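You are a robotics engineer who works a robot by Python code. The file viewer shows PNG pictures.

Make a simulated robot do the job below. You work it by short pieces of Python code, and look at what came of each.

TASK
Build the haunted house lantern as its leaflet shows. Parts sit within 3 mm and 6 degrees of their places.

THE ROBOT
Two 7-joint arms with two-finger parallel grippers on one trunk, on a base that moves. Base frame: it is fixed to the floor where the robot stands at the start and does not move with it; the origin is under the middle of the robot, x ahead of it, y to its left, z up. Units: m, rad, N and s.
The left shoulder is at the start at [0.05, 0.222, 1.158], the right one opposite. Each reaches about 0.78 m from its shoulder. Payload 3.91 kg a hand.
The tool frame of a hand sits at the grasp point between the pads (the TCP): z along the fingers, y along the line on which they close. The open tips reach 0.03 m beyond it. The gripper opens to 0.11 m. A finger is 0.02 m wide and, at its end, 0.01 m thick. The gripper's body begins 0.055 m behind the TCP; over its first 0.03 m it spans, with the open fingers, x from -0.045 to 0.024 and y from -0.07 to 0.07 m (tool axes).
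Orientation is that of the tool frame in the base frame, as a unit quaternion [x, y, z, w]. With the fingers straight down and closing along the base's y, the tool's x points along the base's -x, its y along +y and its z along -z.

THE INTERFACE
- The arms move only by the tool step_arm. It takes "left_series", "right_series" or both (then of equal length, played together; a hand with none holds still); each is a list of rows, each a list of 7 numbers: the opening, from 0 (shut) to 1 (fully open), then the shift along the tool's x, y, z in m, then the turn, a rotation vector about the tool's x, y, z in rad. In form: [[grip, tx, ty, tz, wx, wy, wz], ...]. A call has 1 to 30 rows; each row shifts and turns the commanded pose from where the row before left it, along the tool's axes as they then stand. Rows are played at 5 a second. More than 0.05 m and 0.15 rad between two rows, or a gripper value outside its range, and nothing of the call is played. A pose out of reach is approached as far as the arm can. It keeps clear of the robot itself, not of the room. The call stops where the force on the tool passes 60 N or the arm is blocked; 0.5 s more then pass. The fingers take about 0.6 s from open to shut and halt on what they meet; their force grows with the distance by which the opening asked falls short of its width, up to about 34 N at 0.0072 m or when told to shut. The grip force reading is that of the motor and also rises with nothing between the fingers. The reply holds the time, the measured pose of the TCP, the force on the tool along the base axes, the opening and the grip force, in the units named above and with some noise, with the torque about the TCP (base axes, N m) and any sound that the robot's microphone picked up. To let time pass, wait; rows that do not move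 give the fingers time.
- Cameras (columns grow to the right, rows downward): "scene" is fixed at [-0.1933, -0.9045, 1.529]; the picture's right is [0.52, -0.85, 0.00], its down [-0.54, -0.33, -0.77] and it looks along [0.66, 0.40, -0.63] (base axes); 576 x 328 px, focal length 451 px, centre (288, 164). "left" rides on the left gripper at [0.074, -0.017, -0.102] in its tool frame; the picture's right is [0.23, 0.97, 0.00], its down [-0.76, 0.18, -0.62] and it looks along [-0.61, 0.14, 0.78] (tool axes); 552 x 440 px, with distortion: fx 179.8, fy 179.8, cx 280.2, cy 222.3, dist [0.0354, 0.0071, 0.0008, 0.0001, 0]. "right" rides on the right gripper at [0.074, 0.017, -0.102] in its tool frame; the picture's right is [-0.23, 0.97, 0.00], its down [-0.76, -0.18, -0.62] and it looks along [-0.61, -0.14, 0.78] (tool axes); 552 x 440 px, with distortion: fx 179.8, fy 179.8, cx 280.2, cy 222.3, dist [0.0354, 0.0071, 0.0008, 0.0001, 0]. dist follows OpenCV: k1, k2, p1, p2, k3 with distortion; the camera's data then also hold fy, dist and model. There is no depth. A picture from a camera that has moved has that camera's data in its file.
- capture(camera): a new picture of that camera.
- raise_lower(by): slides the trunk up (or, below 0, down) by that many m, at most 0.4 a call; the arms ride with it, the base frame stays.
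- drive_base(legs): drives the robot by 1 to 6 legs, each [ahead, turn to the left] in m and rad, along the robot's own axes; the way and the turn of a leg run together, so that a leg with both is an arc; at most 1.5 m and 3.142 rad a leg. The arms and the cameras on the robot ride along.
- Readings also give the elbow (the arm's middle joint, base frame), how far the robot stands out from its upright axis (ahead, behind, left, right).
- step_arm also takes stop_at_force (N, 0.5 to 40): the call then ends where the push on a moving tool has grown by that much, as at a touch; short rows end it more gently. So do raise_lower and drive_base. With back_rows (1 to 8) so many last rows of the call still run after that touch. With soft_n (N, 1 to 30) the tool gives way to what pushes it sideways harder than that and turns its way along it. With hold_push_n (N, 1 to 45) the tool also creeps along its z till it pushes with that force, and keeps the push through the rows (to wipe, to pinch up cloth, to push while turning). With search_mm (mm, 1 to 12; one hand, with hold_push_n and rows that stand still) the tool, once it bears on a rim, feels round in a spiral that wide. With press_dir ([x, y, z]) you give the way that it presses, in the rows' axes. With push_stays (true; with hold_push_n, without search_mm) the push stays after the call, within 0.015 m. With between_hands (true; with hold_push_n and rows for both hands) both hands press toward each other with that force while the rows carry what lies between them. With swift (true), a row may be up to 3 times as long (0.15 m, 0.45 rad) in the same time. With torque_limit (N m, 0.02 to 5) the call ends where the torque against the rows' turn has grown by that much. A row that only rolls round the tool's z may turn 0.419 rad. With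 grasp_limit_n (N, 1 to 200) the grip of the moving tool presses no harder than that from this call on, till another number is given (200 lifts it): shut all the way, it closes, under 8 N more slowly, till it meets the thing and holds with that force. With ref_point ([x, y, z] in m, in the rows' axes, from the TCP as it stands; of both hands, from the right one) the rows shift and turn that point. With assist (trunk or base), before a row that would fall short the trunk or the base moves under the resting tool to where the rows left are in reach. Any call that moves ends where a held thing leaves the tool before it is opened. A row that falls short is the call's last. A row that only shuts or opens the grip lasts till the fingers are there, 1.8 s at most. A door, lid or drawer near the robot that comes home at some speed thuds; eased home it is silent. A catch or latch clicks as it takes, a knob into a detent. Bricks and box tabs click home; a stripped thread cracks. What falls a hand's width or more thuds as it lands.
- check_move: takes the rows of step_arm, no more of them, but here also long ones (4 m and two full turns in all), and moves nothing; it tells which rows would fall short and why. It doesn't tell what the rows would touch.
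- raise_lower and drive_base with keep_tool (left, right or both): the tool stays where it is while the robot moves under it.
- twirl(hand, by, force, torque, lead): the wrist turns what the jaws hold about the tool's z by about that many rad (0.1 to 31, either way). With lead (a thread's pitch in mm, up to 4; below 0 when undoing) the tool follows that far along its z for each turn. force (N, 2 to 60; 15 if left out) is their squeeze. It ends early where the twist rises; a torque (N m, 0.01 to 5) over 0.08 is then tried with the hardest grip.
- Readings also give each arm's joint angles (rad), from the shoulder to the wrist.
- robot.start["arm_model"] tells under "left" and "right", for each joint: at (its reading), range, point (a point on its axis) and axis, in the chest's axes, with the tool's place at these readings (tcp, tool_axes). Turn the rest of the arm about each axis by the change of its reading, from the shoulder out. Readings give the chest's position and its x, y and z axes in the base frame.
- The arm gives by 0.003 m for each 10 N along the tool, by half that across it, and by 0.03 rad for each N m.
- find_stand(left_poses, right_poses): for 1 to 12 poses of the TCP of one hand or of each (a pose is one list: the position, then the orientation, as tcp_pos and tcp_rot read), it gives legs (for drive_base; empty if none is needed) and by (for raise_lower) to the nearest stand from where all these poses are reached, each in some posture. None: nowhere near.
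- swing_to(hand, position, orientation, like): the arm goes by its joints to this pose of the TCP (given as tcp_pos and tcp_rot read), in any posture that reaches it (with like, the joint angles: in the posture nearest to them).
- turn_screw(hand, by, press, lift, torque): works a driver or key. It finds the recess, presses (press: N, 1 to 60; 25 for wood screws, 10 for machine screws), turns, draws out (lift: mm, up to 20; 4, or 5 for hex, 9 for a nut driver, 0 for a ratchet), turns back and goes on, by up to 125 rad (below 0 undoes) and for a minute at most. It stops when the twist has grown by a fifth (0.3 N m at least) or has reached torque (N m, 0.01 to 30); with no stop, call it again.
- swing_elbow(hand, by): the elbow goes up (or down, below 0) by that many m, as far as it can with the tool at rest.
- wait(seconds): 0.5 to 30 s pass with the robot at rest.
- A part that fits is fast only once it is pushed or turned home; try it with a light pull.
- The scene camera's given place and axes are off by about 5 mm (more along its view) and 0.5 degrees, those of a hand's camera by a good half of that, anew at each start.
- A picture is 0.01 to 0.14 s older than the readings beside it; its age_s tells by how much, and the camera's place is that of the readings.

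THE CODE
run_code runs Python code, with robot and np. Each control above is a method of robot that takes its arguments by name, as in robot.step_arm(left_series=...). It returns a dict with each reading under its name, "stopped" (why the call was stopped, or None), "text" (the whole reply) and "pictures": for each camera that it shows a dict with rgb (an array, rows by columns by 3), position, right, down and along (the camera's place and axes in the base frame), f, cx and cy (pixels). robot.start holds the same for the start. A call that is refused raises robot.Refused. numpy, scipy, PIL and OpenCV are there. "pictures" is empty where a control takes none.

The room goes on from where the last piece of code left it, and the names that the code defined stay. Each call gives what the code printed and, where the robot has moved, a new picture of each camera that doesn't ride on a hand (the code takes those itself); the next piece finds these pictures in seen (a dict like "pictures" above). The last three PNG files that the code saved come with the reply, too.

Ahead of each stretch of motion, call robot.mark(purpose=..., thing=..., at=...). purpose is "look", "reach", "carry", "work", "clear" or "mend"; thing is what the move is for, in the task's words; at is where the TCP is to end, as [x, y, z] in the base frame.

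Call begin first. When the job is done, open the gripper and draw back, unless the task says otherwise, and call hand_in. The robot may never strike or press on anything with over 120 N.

Request:
begin()

```text
The code runs in /workdir/runs/start0.
t: 0.0
left_tcp_pos: [0.4517, -0.0004, 1.082]
left_tcp_rot: [-0.001, 1.0, -0.001, 0.001]
left_ft_force: [-0.1, 0.6, -0.2]
left_ft_torque: [-0.01, 0.01, 0.02]
left_gripper_width: 0.11
left_grip_force: 0.0
left_joint angles: [1.784, 0.197, -1.478, 1.405, -1.384, 1.735, -1.908]
left_elbow: [0.3381, 0.2586, 1.221]
right_tcp_pos: [0.3059, -0.3493, 1.0545]
right_tcp_rot: [0.0, 1.0, 0.0, 0.0]
right_ft_force: [0.3, 0.7, 0.5]
right_ft_torque: [0.02, 0.01, 0.0]
right_gripper_width: 0.11
right_grip_force: 0.0
right_joint angles: [-0.236, 1.674, 0.522, 2.206, -1.319, 1.738, -2.447]
right_elbow: [0.0769, -0.5163, 1.1929]
trunk travel left (down, up): [-0.4, 0.082]
robot x, y, heading: [0.0034, -0.0004, -0.001]
stands out: [0.496, 0.293, 0.321, 0.583]
chest position: [-0.0, -0.0003, 1.1578]
chest axes: [[1.0, 0.0, 0.0], [0.0, 1.0, 0.0], [0.0, 0.0, 1.0]]
at 0 s; pictures: scene
```

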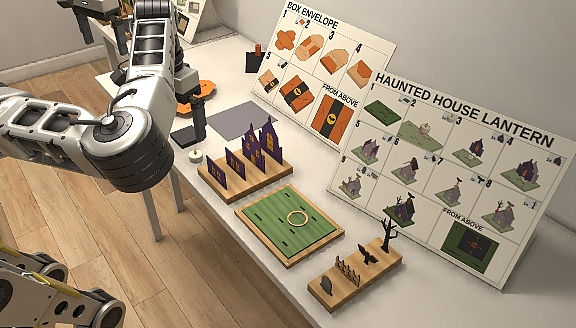

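```python
from PIL import Image
import cv2, json
print(robot.start.keys())
print(robot.start['arm_model'])
def save(img,name,s=1):
    im=Image.fromarray(img)
    if s!=1: im=im.resize((int(im.width*s),int(im.height*s)),Image.LANCZOS)
    im.save(name)
P={}
for c in ['scene','left','right']:
    r=robot.capture(camera=c)
    p=r['pictures'][c]
    P[c]=p
    print(c,{k:v for k,v in p.items() if k!='rgb'})
    save(p['rgb'],c+'.png',3 if c=='scene' else 2)
```

```text
dict_keys(['stopped', 'text', 't', 'left_tcp_pos', 'left_tcp_rot', 'left_ft_force', 'left_ft_torque', 'left_gripper_width', 'left_grip_force', 'left_joint angles', 'left_elbow', 'right_tcp_pos', 'right_tcp_rot', 'right_ft_force', 'right_ft_torque', 'right_gripper_width', 'right_grip_force', 'right_joint angles', 'right_elbow', 'trunk travel left (down, up)', 'robot x, y, heading', 'stands out', 'chest position', 'chest axes', 'pictures', 'arm_model'])
{'left': {'at': [1.7832, 0.19705, -1.47882, 1.40464, -1.38492, 1.73468, -1.90782], 'range': [[-1.15192, 2.96706], [-0.40143, 2.56563], [-2.56563, 2.56563], [0.03491, 2.51327], [-2.86234, 2.86234], [-2.00713, 2.00713], [-3.00197, 3.00197]], 'point': [[0.05, 0.1578, 0.0], [0.05, 0.2222, 0.0], [0.1356, 0.2397, 0.0185], [0.3387, 0.261, 0.0641], [0.3872, 0.1823, 0.0828], [0.4513, 0.0001, 0.1148], [0.4513, 0.0, 0.0598]], 'axis': [[0.0, -1.0, 0.0], [-0.2107, 0.0, 0.9775], [-0.9586, -0.1959, -0.2067], [0.2274, -0.09, -0.9696], [-0.3274, 0.9307, -0.1632], [0.9433, 0.3318, -0.0002], [0.0002, 0.0001, 1.0]], 'slides': [False, False, False, False, False, False, False], 'tcp': [0.4513, 0.0, -0.0752], 'tool_axes': [[-1.0, -0.0011, 0.0002], [-0.0011, 1.0, -0.0001], [-0.0002, -0.0001, -1.0]]}, 'right': {'at': [-0.23544, 1.67325, 0.52098, 2.20645, -1.31929, 1.73748, -2.4466], 'range':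 [[-1.15192, 2.96706], [-0.40143, 2.56563], [-2.56563, 2.56563], [0.03491, 2.51327], [-2.86234, 2.86234], [-2.00713, 2.00713], [-3.00197, 3.00197]], 'point': [[0.05, -0.1578, 0.0], [0.05, -0.2222, 0.0], [0.0521, -0.3111, 0.0089], [0.0763, -0.5173, 0.0352], [0.1578, -0.4745, 0.0553], [0.3062, -0.3508, 0.0878], [0.3062, -0.3508, 0.0328]], 'axis': [[0.0, -1.0, 0.0], [-0.9724, 0.0, 0.2333], [0.0238, -0.9948, 0.0994], [-0.2828, 0.0886, 0.9551], [0.7574, 0.6315, 0.1657], [-0.6403, 0.7681, -0.0003], [-0.0001, -0.0004, -1.0]], 'slides': [False, False, False, False, False, False, False], 'tcp': [0.3062, -0.3509, -0.1022], 'tool_axes': [[-1.0, 0.0, 0.0001], [0.0, 1.0, -0.0004], [-0.0001, -0.0004, -1.0]]}}
scene {'position': array([-0.1933, -0.9045,  1.529 ]), 'right': array([ 0.5192, -0.8546,  0.    ]), 'down': array([-0.5412, -0.3288, -0.774 ]), 'along': array([ 0.6615,  0.4018, -0.6332]), 'f': 450.6, 'cx': 288.0, 'cy': 164.0, 'age_s': 0.101}
left {'position': array([ 0.377 , -0.0188,  1.1845]), 'right': array([-0.2288,  0.9735, -0.0012]), 'down': array([0.761 , 0.1796, 0.6233]), 'along': array([ 0.607 ,  0.1418, -0.782 ]), 'f': 179.8, 'cx': 280.2, 'cy': 222.3, 'fy': 179.8, 'dist': array([0.0354, 0.0071, 0.0008, 0.0001, 0.    ]), 'model': 'radial', 'age_s': 0.032}
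right {'position': array([ 0.2335, -0.3328,  1.1576]), 'right': array([ 0.2269,  0.9739, -0.0012]), 'down': array([ 0.7623, -0.1769,  0.6226]), 'along': array([ 0.6061, -0.1423, -0.7825]), 'f': 179.8, 'cx': 280.2, 'cy': 222.3, 'fy': 179.8, 'dist': array([0.0354, 0.0071, 0.0008, 0.0001, 0.    ]), 'model': 'radial', 'age_s': 0.028}
at 0 s; pictures: scene.png, left.png, right.png
```

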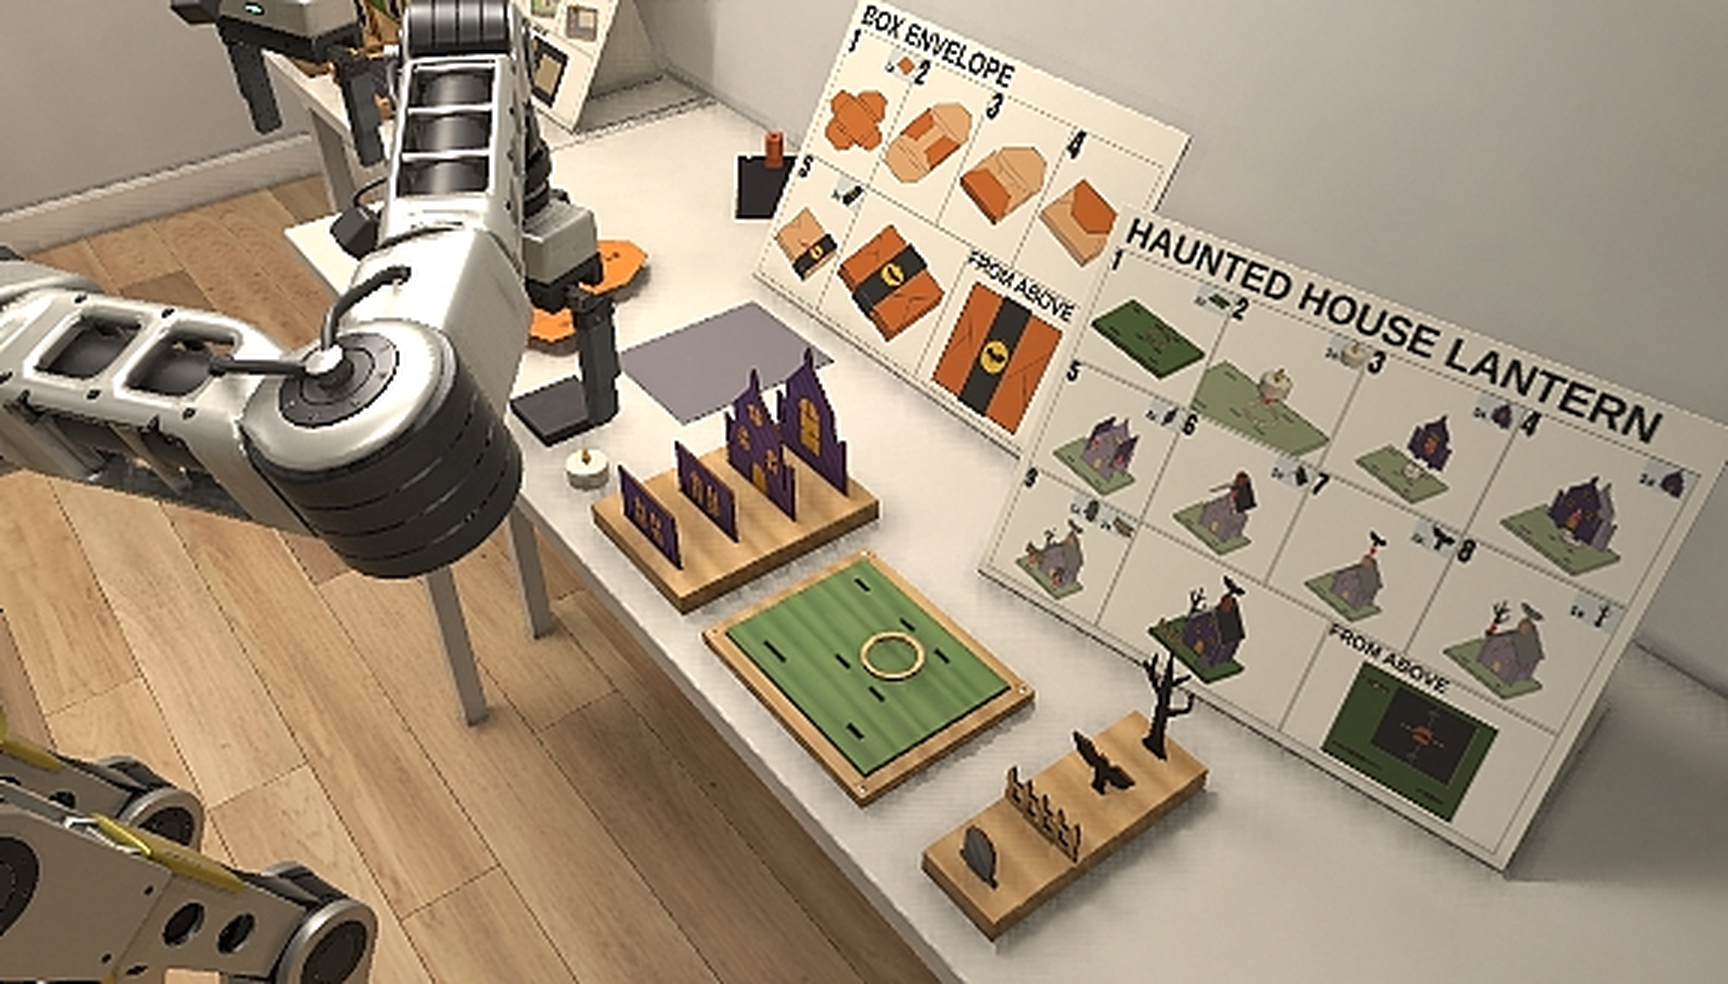

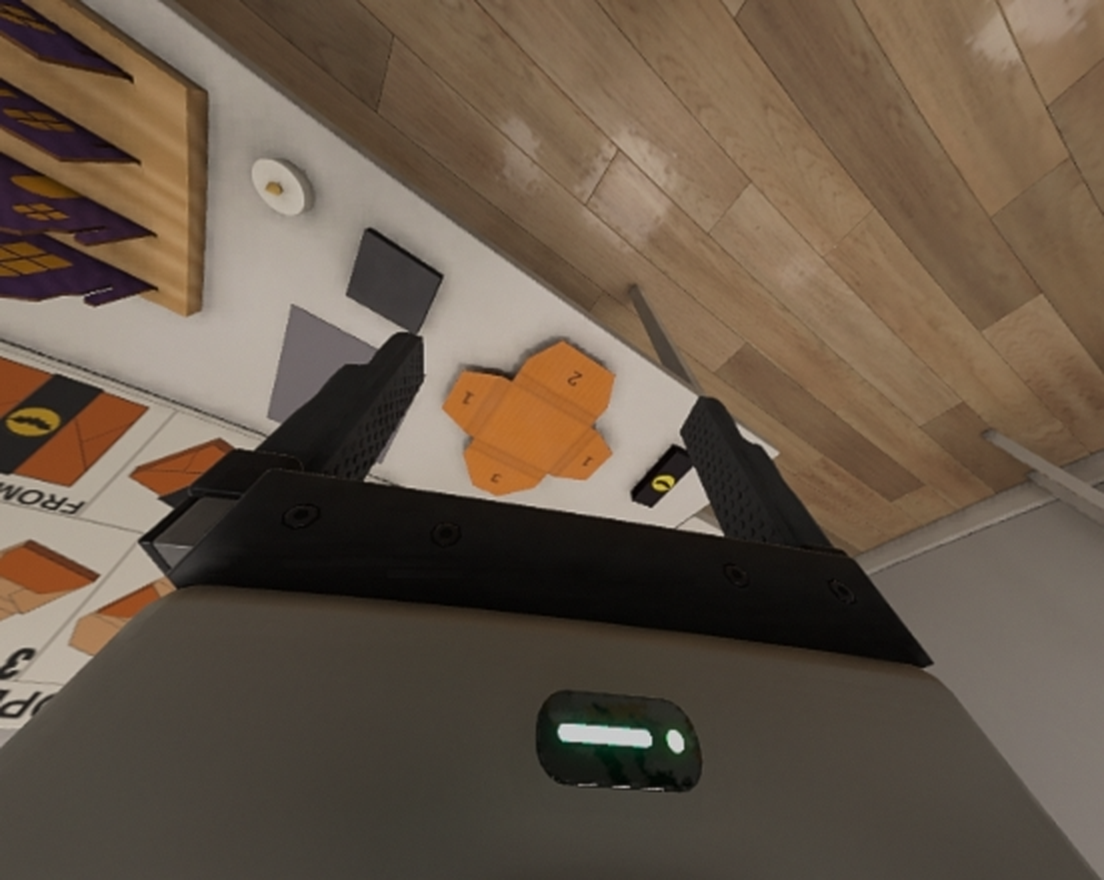

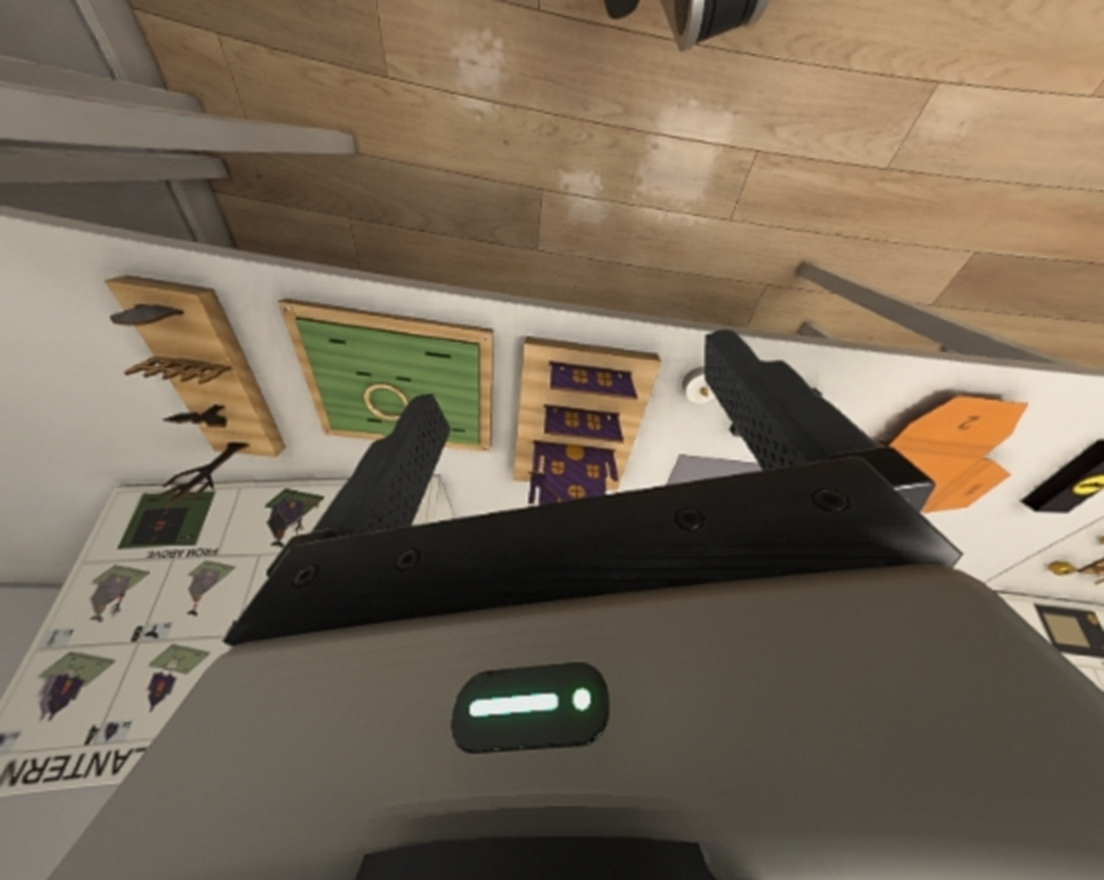

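```python
def avg(c,n=8):
    ims=[]
    for i in range(n):
        p=robot.capture(camera=c)['pictures'][c]
        ims.append(p['rgb'].astype(np.float32))
    p=dict(p); p['rgb']=np.clip(np.mean(ims,0),0,255).astype(np.uint8); p['std']=np.std(ims,0).mean()
    return p
S0=avg('scene',12); print(S0['std'])
def crop(p,x0,y0,x1,y1,s,name,interp=Image.BICUBIC):
    im=Image.fromarray(p['rgb'] if isinstance(p,dict) else p).crop((x0,y0,x1,y1)); im=im.resize((int(im.width*s),int(im.height*s)),interp); im.save(name)
src=np.float32([[1125,203],[1728+20,432],[1503,868],[980,572]])/3
dst=np.float32([[0,0],[1600,0],[1600,1200],[0,1200]])
H=cv2.getPerspectiveTransform(src,dst)
save(cv2.warpPerspective(S0['rgb'],H,(1600,1200),flags=cv2.INTER_CUBIC),'a.png')
crop(S0,160,100,310,215,10,'b.png')
crop(S0,220,170,420,320,8,'c.png')
```

```text
0.758822
at 0 s; pictures: a.png, b.png, c.png
```

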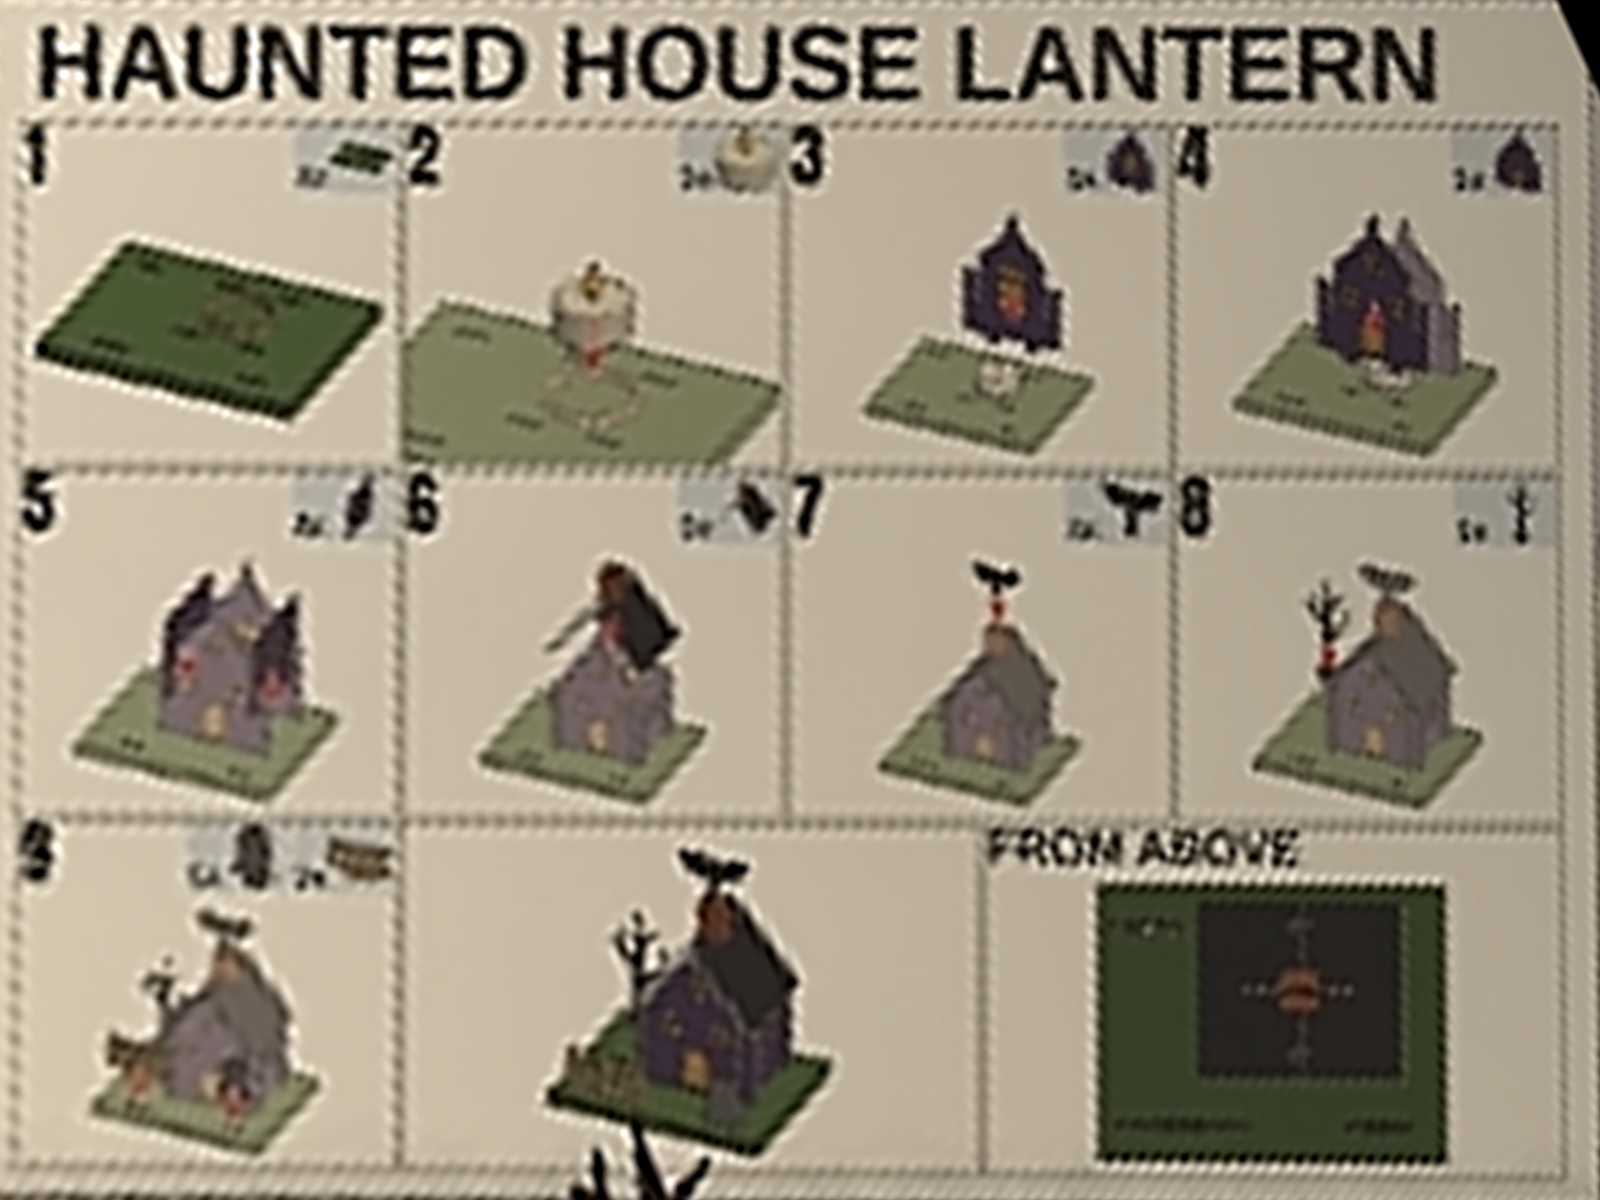

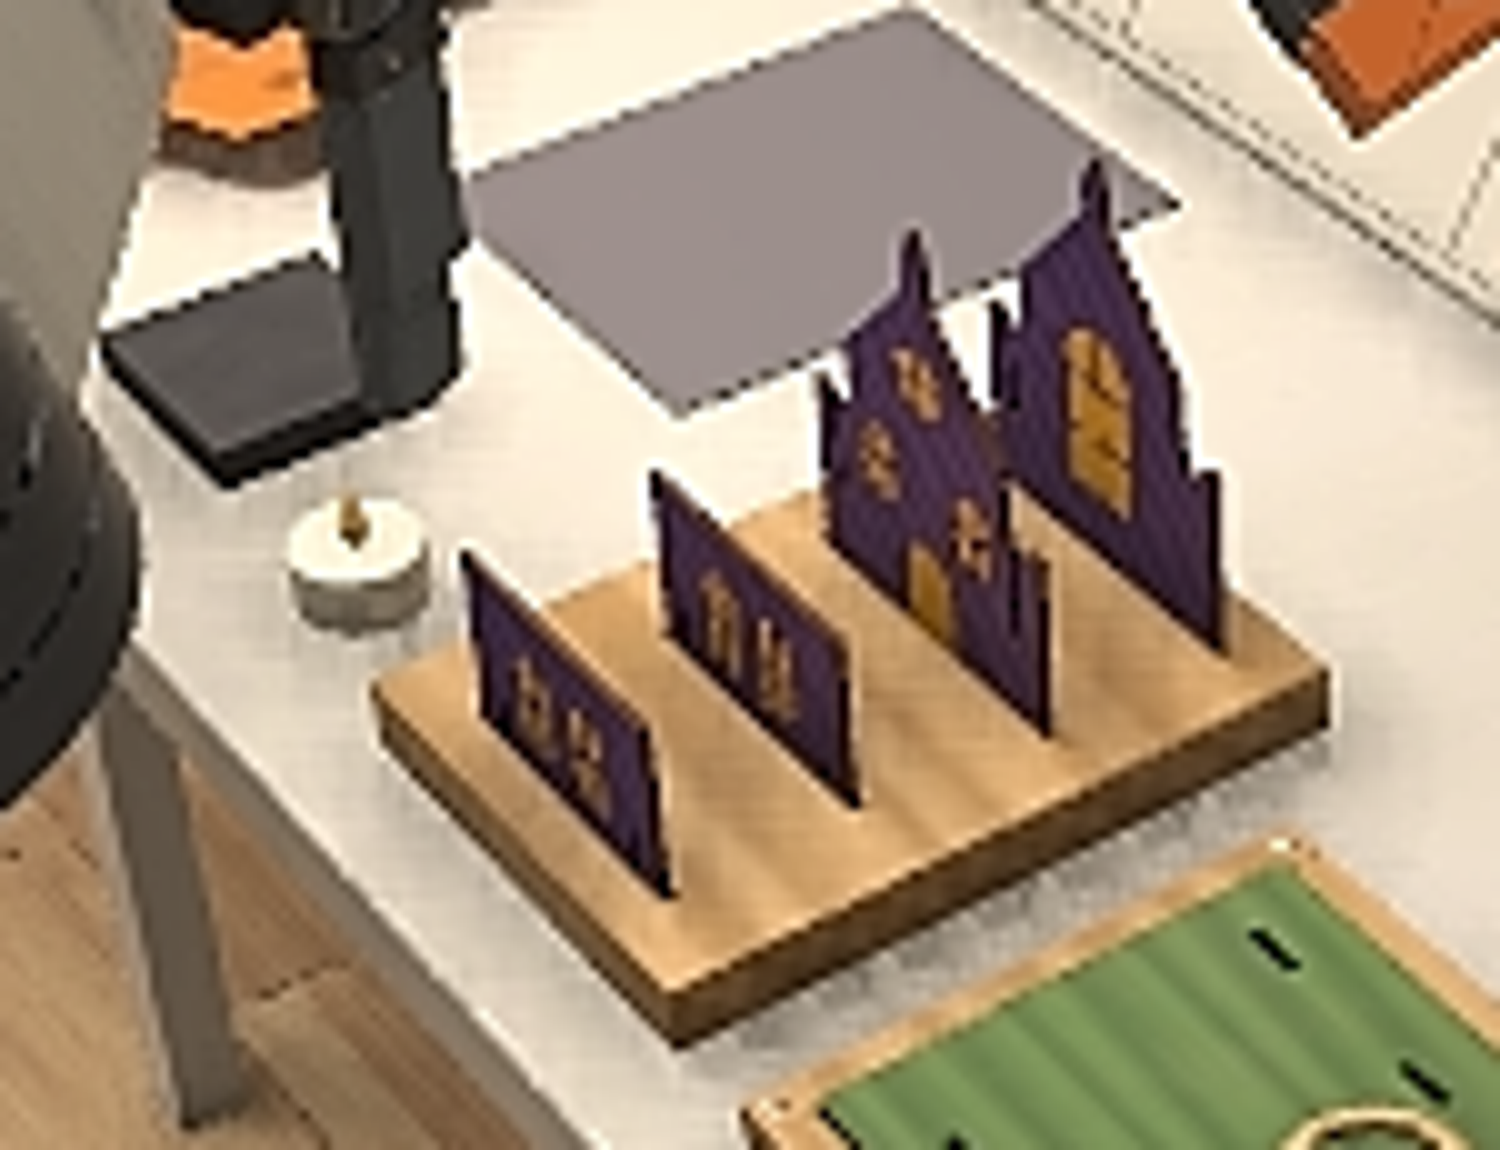

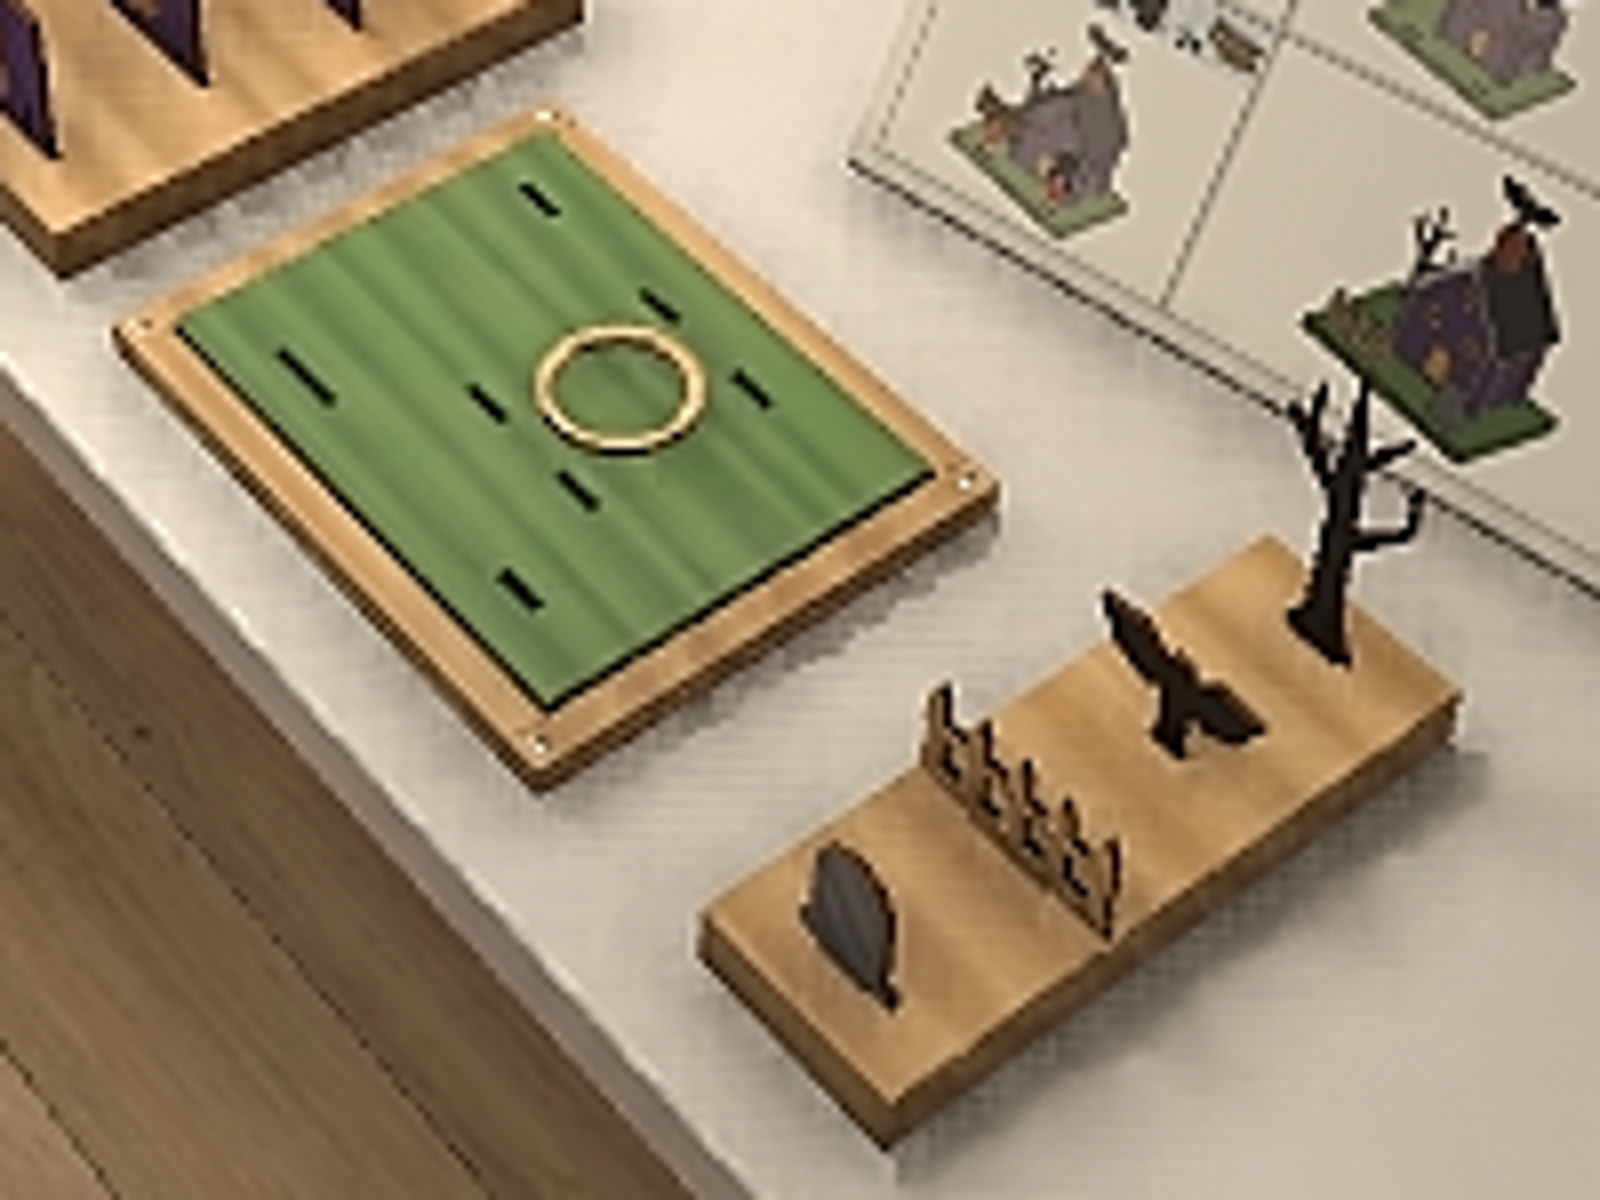

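```python
L0=avg('left',6); R0=avg('right',6)
crop(S0,150,0,310,130,10,'a.png')
crop(R0,40,120,380,300,5,'b.png')
crop(L0,0,0,400,280,4,'c.png')
```

```text
at 0 s; pictures: a.png, b.png, c.png
```

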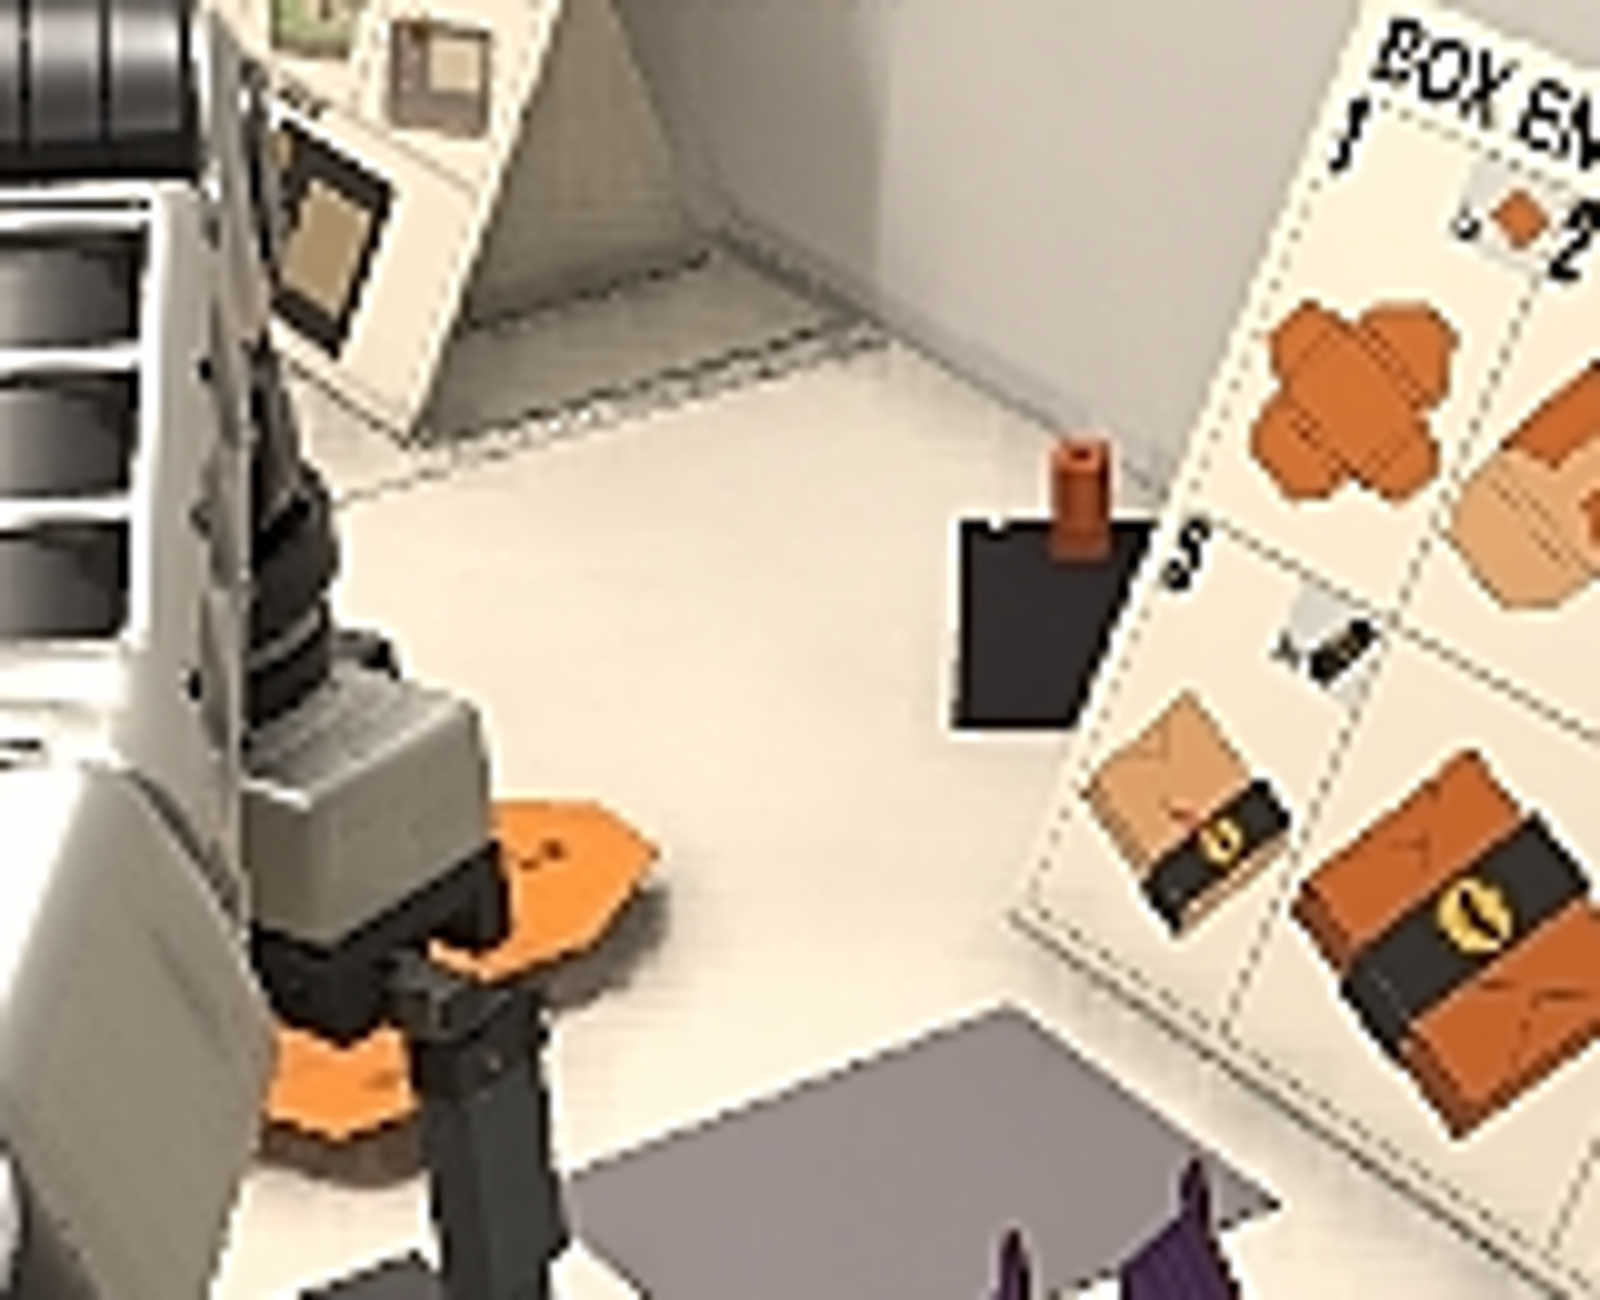

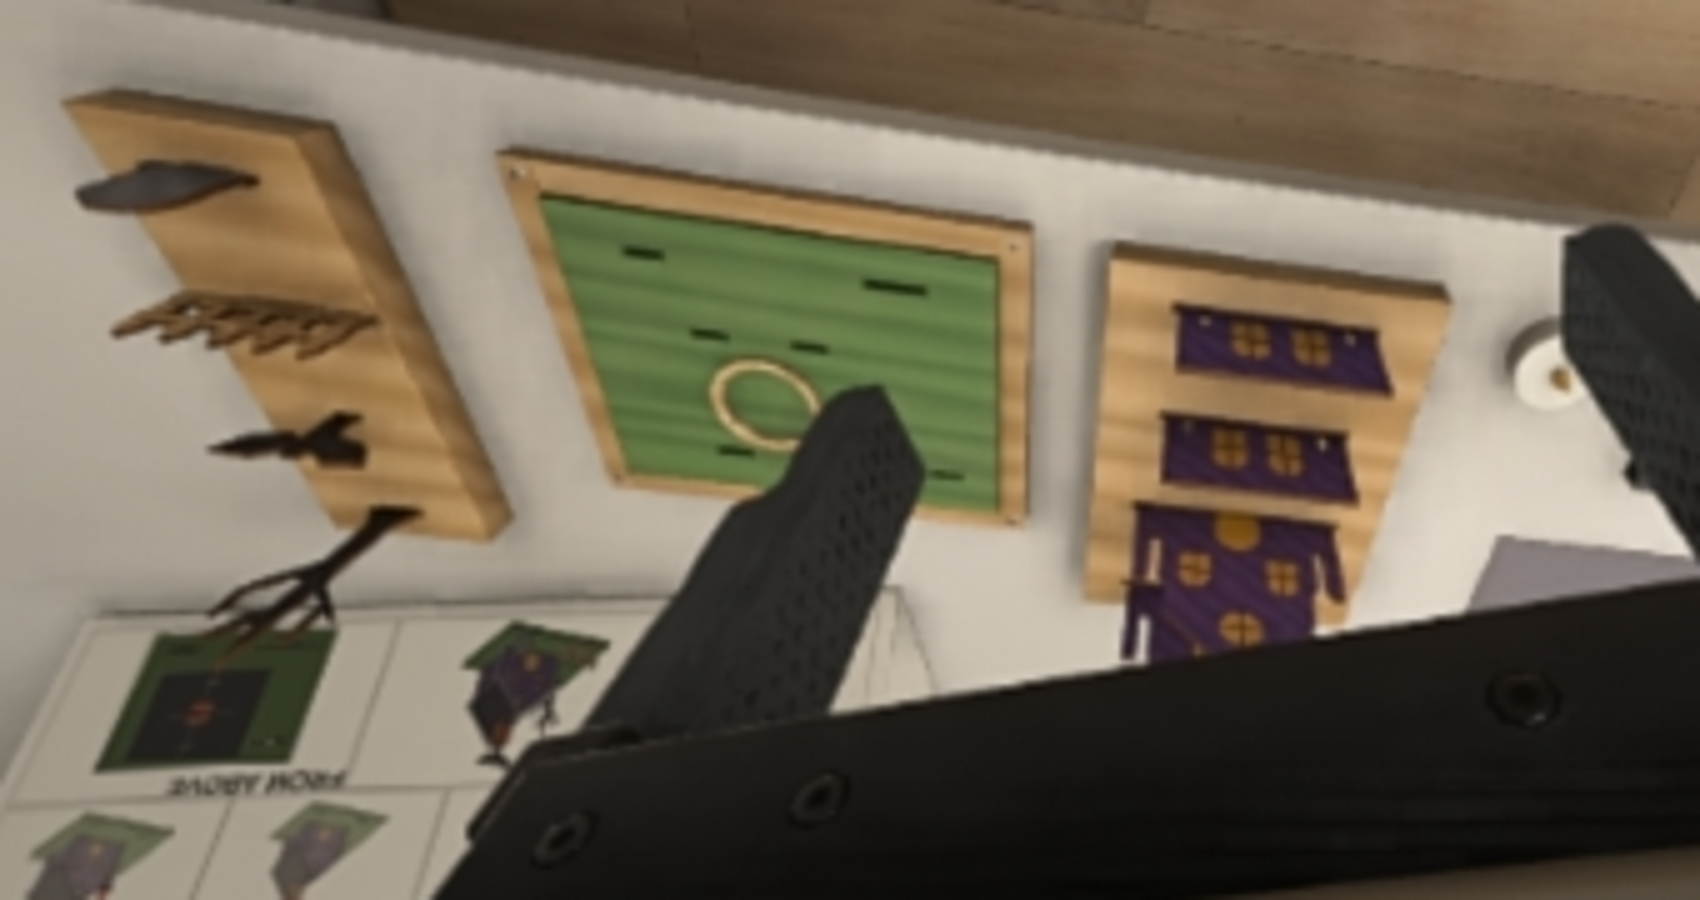

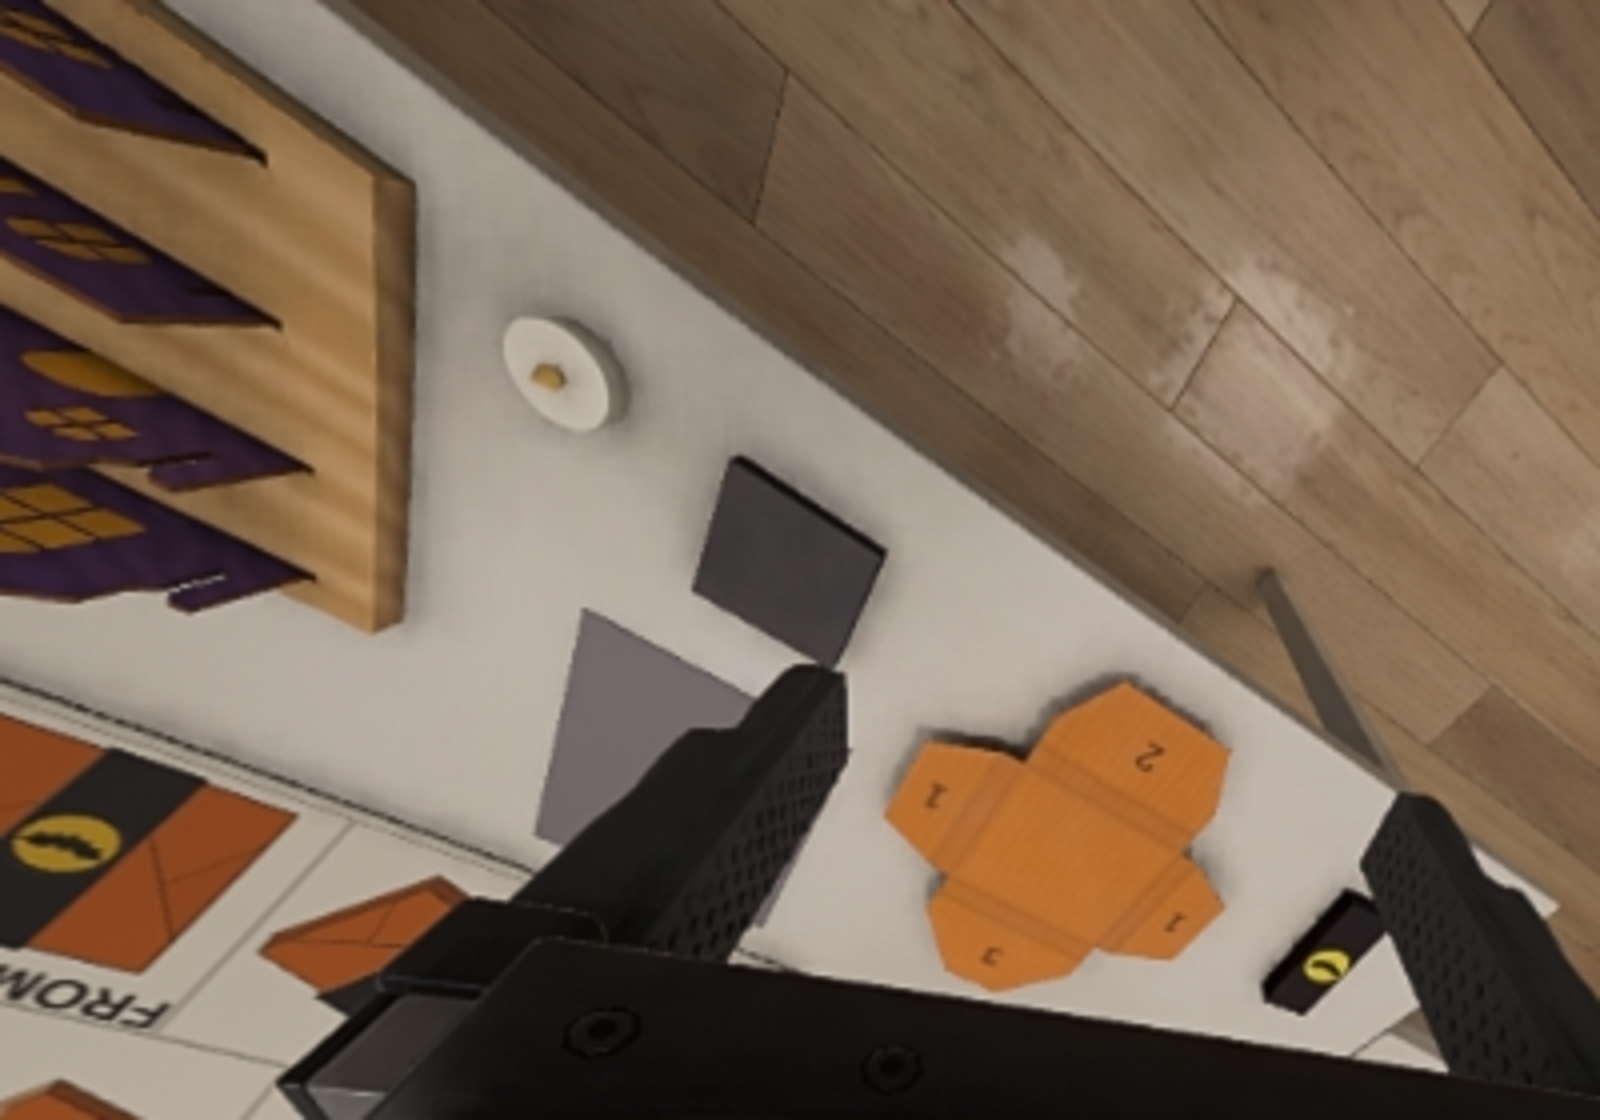

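```python
from scipy.spatial.transform import Rotation as Rot
from scipy.optimize import least_squares
np.set_printoptions(precision=4,suppress=True,linewidth=160)
def camR(p):
    M=np.array([p['right'],p['down'],p['along']],float)
    u,s,vt=np.linalg.svd(M); return u@vt
def K(p): return np.array([[p['f'],0,p['cx']],[0,p.get('fy',p['f']),p['cy']],[0,0,1.]])
def proj(p,X):
    X=np.atleast_2d(np.array(X,float))
    c=(X-p['position'])@camR(p).T
    x=c[:,0]/c[:,2]; y=c[:,1]/c[:,2]
    if 'dist' in p:
        k1,k2,p1,p2,k3=p['dist']; r2=x*x+y*y; f=1+k1*r2+k2*r2**2+k3*r2**3
        x,y=x*f+2*p1*x*y+p2*(r2+2*x*x), y*f+p1*(r2+2*y*y)+2*p2*x*y
    return np.stack([x*p['f']+p['cx'],y*p.get('fy',p['f'])+p['cy']],1)
def ray(p,uv):
    uv=np.array(uv,float).reshape(1,1,2)
    if 'dist' in p: n=cv2.undistortPointsIter(uv,K(p),np.array(p['dist'],float),None,None,(3,100,1e-10))[0,0]
    else: n=(uv[0,0]-[p['cx'],p['cy']])/p['f']
    d=camR(p).T@np.array([n[0],n[1],1]); return d/np.linalg.norm(d)
def onz(p,uv,z):
    d=ray(p,uv); t=(z-p['position'][2])/d[2]; return p['position']+t*d
def onplane(p,uv,x0,n):
    d=ray(p,uv); t=np.dot(np.array(x0)-p['position'],n)/np.dot(d,n); return p['position']+t*d
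def tri(obs):
    A=np.zeros((3,3));b=np.zeros(3)
    for p,uv in obs:
        d=ray(p,uv);M=np.eye(3)-np.outer(d,d);A+=M;b+=M@p['position']
    X=np.linalg.solve(A,b)
    return X,np.array([proj(p,X)[0]-uv for p,uv in obs]).ravel()
# pixel coordinates: continuous, edge-based
sb=lambda x,y:(160+x/10,100+y/10)
sc=lambda x,y:(220+x/8,170+y/8)
rb=lambda x,y:(40+x/5,120+y/5)
lc=lambda x,y:(x/4,y/4)
for n,o in dict(
 slot_tomb=[(S0,sc(520,590)),(R0,rb(643,253))],
 slot_fence=[(S0,sc(306,378)),(R0,rb(895,289))],
 fr=[(S0,sc(579,491)),(R0,rb(710,334))],
 fl=[(S0,sc(489,403)),(R0,rb(810,347))],
 br=[(S0,sc(752,389)),(R0,rb(736,452))],
 tree=[(S0,sc(539,200)),(R0,rb(945,474))],
 rack1_nl=[(S0,sb(372,685)),(R0,rb(1449,302)),(L0,lc(376,176))],
 rack1_nr=[(S0,sb(676,995)),(R0,rb(1113,258))],
 rack2_nr=[(S0,sc(890,1105)),(R0,rb(66,103))],
 candle_tip=[(S0,sb(350,497)),(R0,rb(1562,380)),(L0,lc(540,378))],
 mat=[(S0,sb(680,417)),(R0,rb(1502,537)),(L0,lc(585,608))],
 ).items():
    print(n,*tri(o))
```

```text
slot_tomb [ 0.3257 -0.5802  0.8145] [-0.7621  0.7625 -0.0042  1.1532]
slot_fence [ 0.3604 -0.4908  0.8143] [-0.4979  0.4883 -0.0463  0.7601]
fr [ 0.3633 -0.5754  0.8136] [-0.735   0.826  -0.0158  1.1238]
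fl [ 0.378  -0.5381  0.8135] [-0.731   0.8196 -0.0347  1.1269]
br [ 0.4195 -0.5971  0.814 ] [-0.5717  0.7923 -0.004   0.9214]
tree [ 0.4528 -0.5088  0.8143] [-0.5838  0.8271 -0.0113  0.9856]
rack1_nl [ 0.4122 -0.2742  0.8226] [-0.9988  0.3449 -0.7264  0.6705  0.317   1.0479]
rack1_nr [ 0.3676 -0.4008  0.8164] [-0.8502  0.7102 -0.1887  1.2878]
rack2_nr [ 0.24   -0.7304  0.8166] [-0.7772  0.7614  0.2031  1.2285]
candle_tip [ 0.4546 -0.2325  0.8337] [-1.1377  1.0714 -0.3254  1.6806 -0.1697  0.2554]
mat [ 0.5585 -0.2543  0.8045] [-1.2119  0.1258 -1.3456  0.4012  0.6152  0.8424]
at 0 s; pictures: none, as the robot has not moved
```

```python
th=np.radians(-21.5)
U=np.array([np.cos(th),np.sin(th),0]);V=np.array([-np.sin(th),np.cos(th),0]);Z=np.array([0,0,1.])
def uv(X): X=np.array(X); return np.array([X@U,X@V,X[2]])
def W(u,v,z): return u*U+v*V+z*Z
sa=lambda x,y:(150+x/10,y/10)
for n,px,z in [('roof bl',sa(952,730),0.80),('roof b',sa(1080,730),0.80),('roof ridge l',sa(962,522),0.85),('chim top',sa(1081,450),0.875),('leaflet env l',sa(1010,918),0.80),('leaf env r',(1015/3,457/3),0.80),('leaf hh l',(980/3,572/3),.80),('leaf hh r',(1503/3,868/3),.80),('wall',sa(890,340),.80),('edge',sc(0,355),.80),('edge',sc(760,1200),.80),('edge',sb(140,650),.8)]:
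    X=onz(S0,px,z);print(n,X,uv(X))
def ortho(p,z,u0,u1,v0,v1,res):
    us=np.arange(u1,u0,-res);vs=np.arange(v1,v0,-res)
    G=us[:,None,None]*U+vs[None,:,None]*V+z*Z
    px=proj(p,G.reshape(-1,3)).reshape(len(us),len(vs),2).astype(np.float32)-0.5
    return cv2.remap(p['rgb'],px[...,0],px[...,1],cv2.INTER_CUBIC)
save(ortho(S0,0.80,0.35,1.1,-0.8,0.7,0.001),'a.png')
print(robot.start['text'])
```

```text
roof bl [ 0.9095 -0.0647  0.8   ] [0.8699 0.2732 0.8   ]
roof b [ 0.9321 -0.1018  0.8   ] [0.9045 0.2469 0.8   ]
roof ridge l [ 0.9573 -0.0385  0.85  ] [0.9048 0.315  0.85  ]
chim top [ 0.981  -0.0727  0.875 ] [0.9394 0.2919 0.875 ]
leaflet env l [ 0.8168 -0.1533  0.8   ] [0.8162 0.1567 0.8   ]
leaf env r [ 0.6787 -0.5301  0.8   ] [ 0.8258 -0.2445  0.8   ]
leaf hh l [ 0.5303 -0.5727  0.8   ] [ 0.7033 -0.3385  0.8   ]
leaf hh r [ 0.4566 -0.9849  0.8   ] [ 0.7858 -0.7491  0.8   ]
wall [1.1603 0.1441 0.8   ] [1.0268 0.5593 0.8   ]
edge [ 0.3361 -0.4041  0.8   ] [ 0.4608 -0.2528  0.8   ]
edge [ 0.2154 -0.7129  0.8   ] [ 0.4617 -0.5844  0.8   ]
edge [ 0.414  -0.1957  0.8   ] [ 0.4569 -0.0304  0.8   ]
t: 0.0
left_tcp_pos: [0.4517, -0.0004, 1.082]
left_tcp_rot: [-0.001, 1.0, -0.001, 0.001]
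left_ft_force: [-0.1, 0.6, -0.2]
left_ft_torque: [-0.01, 0.01, 0.02]
left_gripper_width: 0.11
left_grip_force: 0.0
left_joint angles: [1.784, 0.197, -1.478, 1.405, -1.384, 1.735, -1.908]
left_elbow: [0.3381, 0.2586, 1.221]
right_tcp_pos: [0.3059, -0.3493, 1.0545]
right_tcp_rot: [0.0, 1.0, 0.0, 0.0]
right_ft_force: [0.3, 0.7, 0.5]
right_ft_torque: [0.02, 0.01, 0.0]
right_gripper_width: 0.11
right_grip_force: 0.0
right_joint angles: [-0.236, 1.674, 0.522, 2.206, -1.319, 1.738, -2.447]
right_elbow: [0.0769, -0.5163, 1.1929]
trunk travel left (down, up): [-0.4, 0.082]
robot x, y, heading: [0.0034, -0.0004, -0.001]
stands out: [0.496, 0.293, 0.321, 0.583]
chest position: [-0.0, -0.0003, 1.1578]
chest axes: [[1.0, 0.0, 0.0], [0.0, 1.0, 0.0], [0.0, 0.0, 1.0]]
at 0 s; pictures: a.png
```

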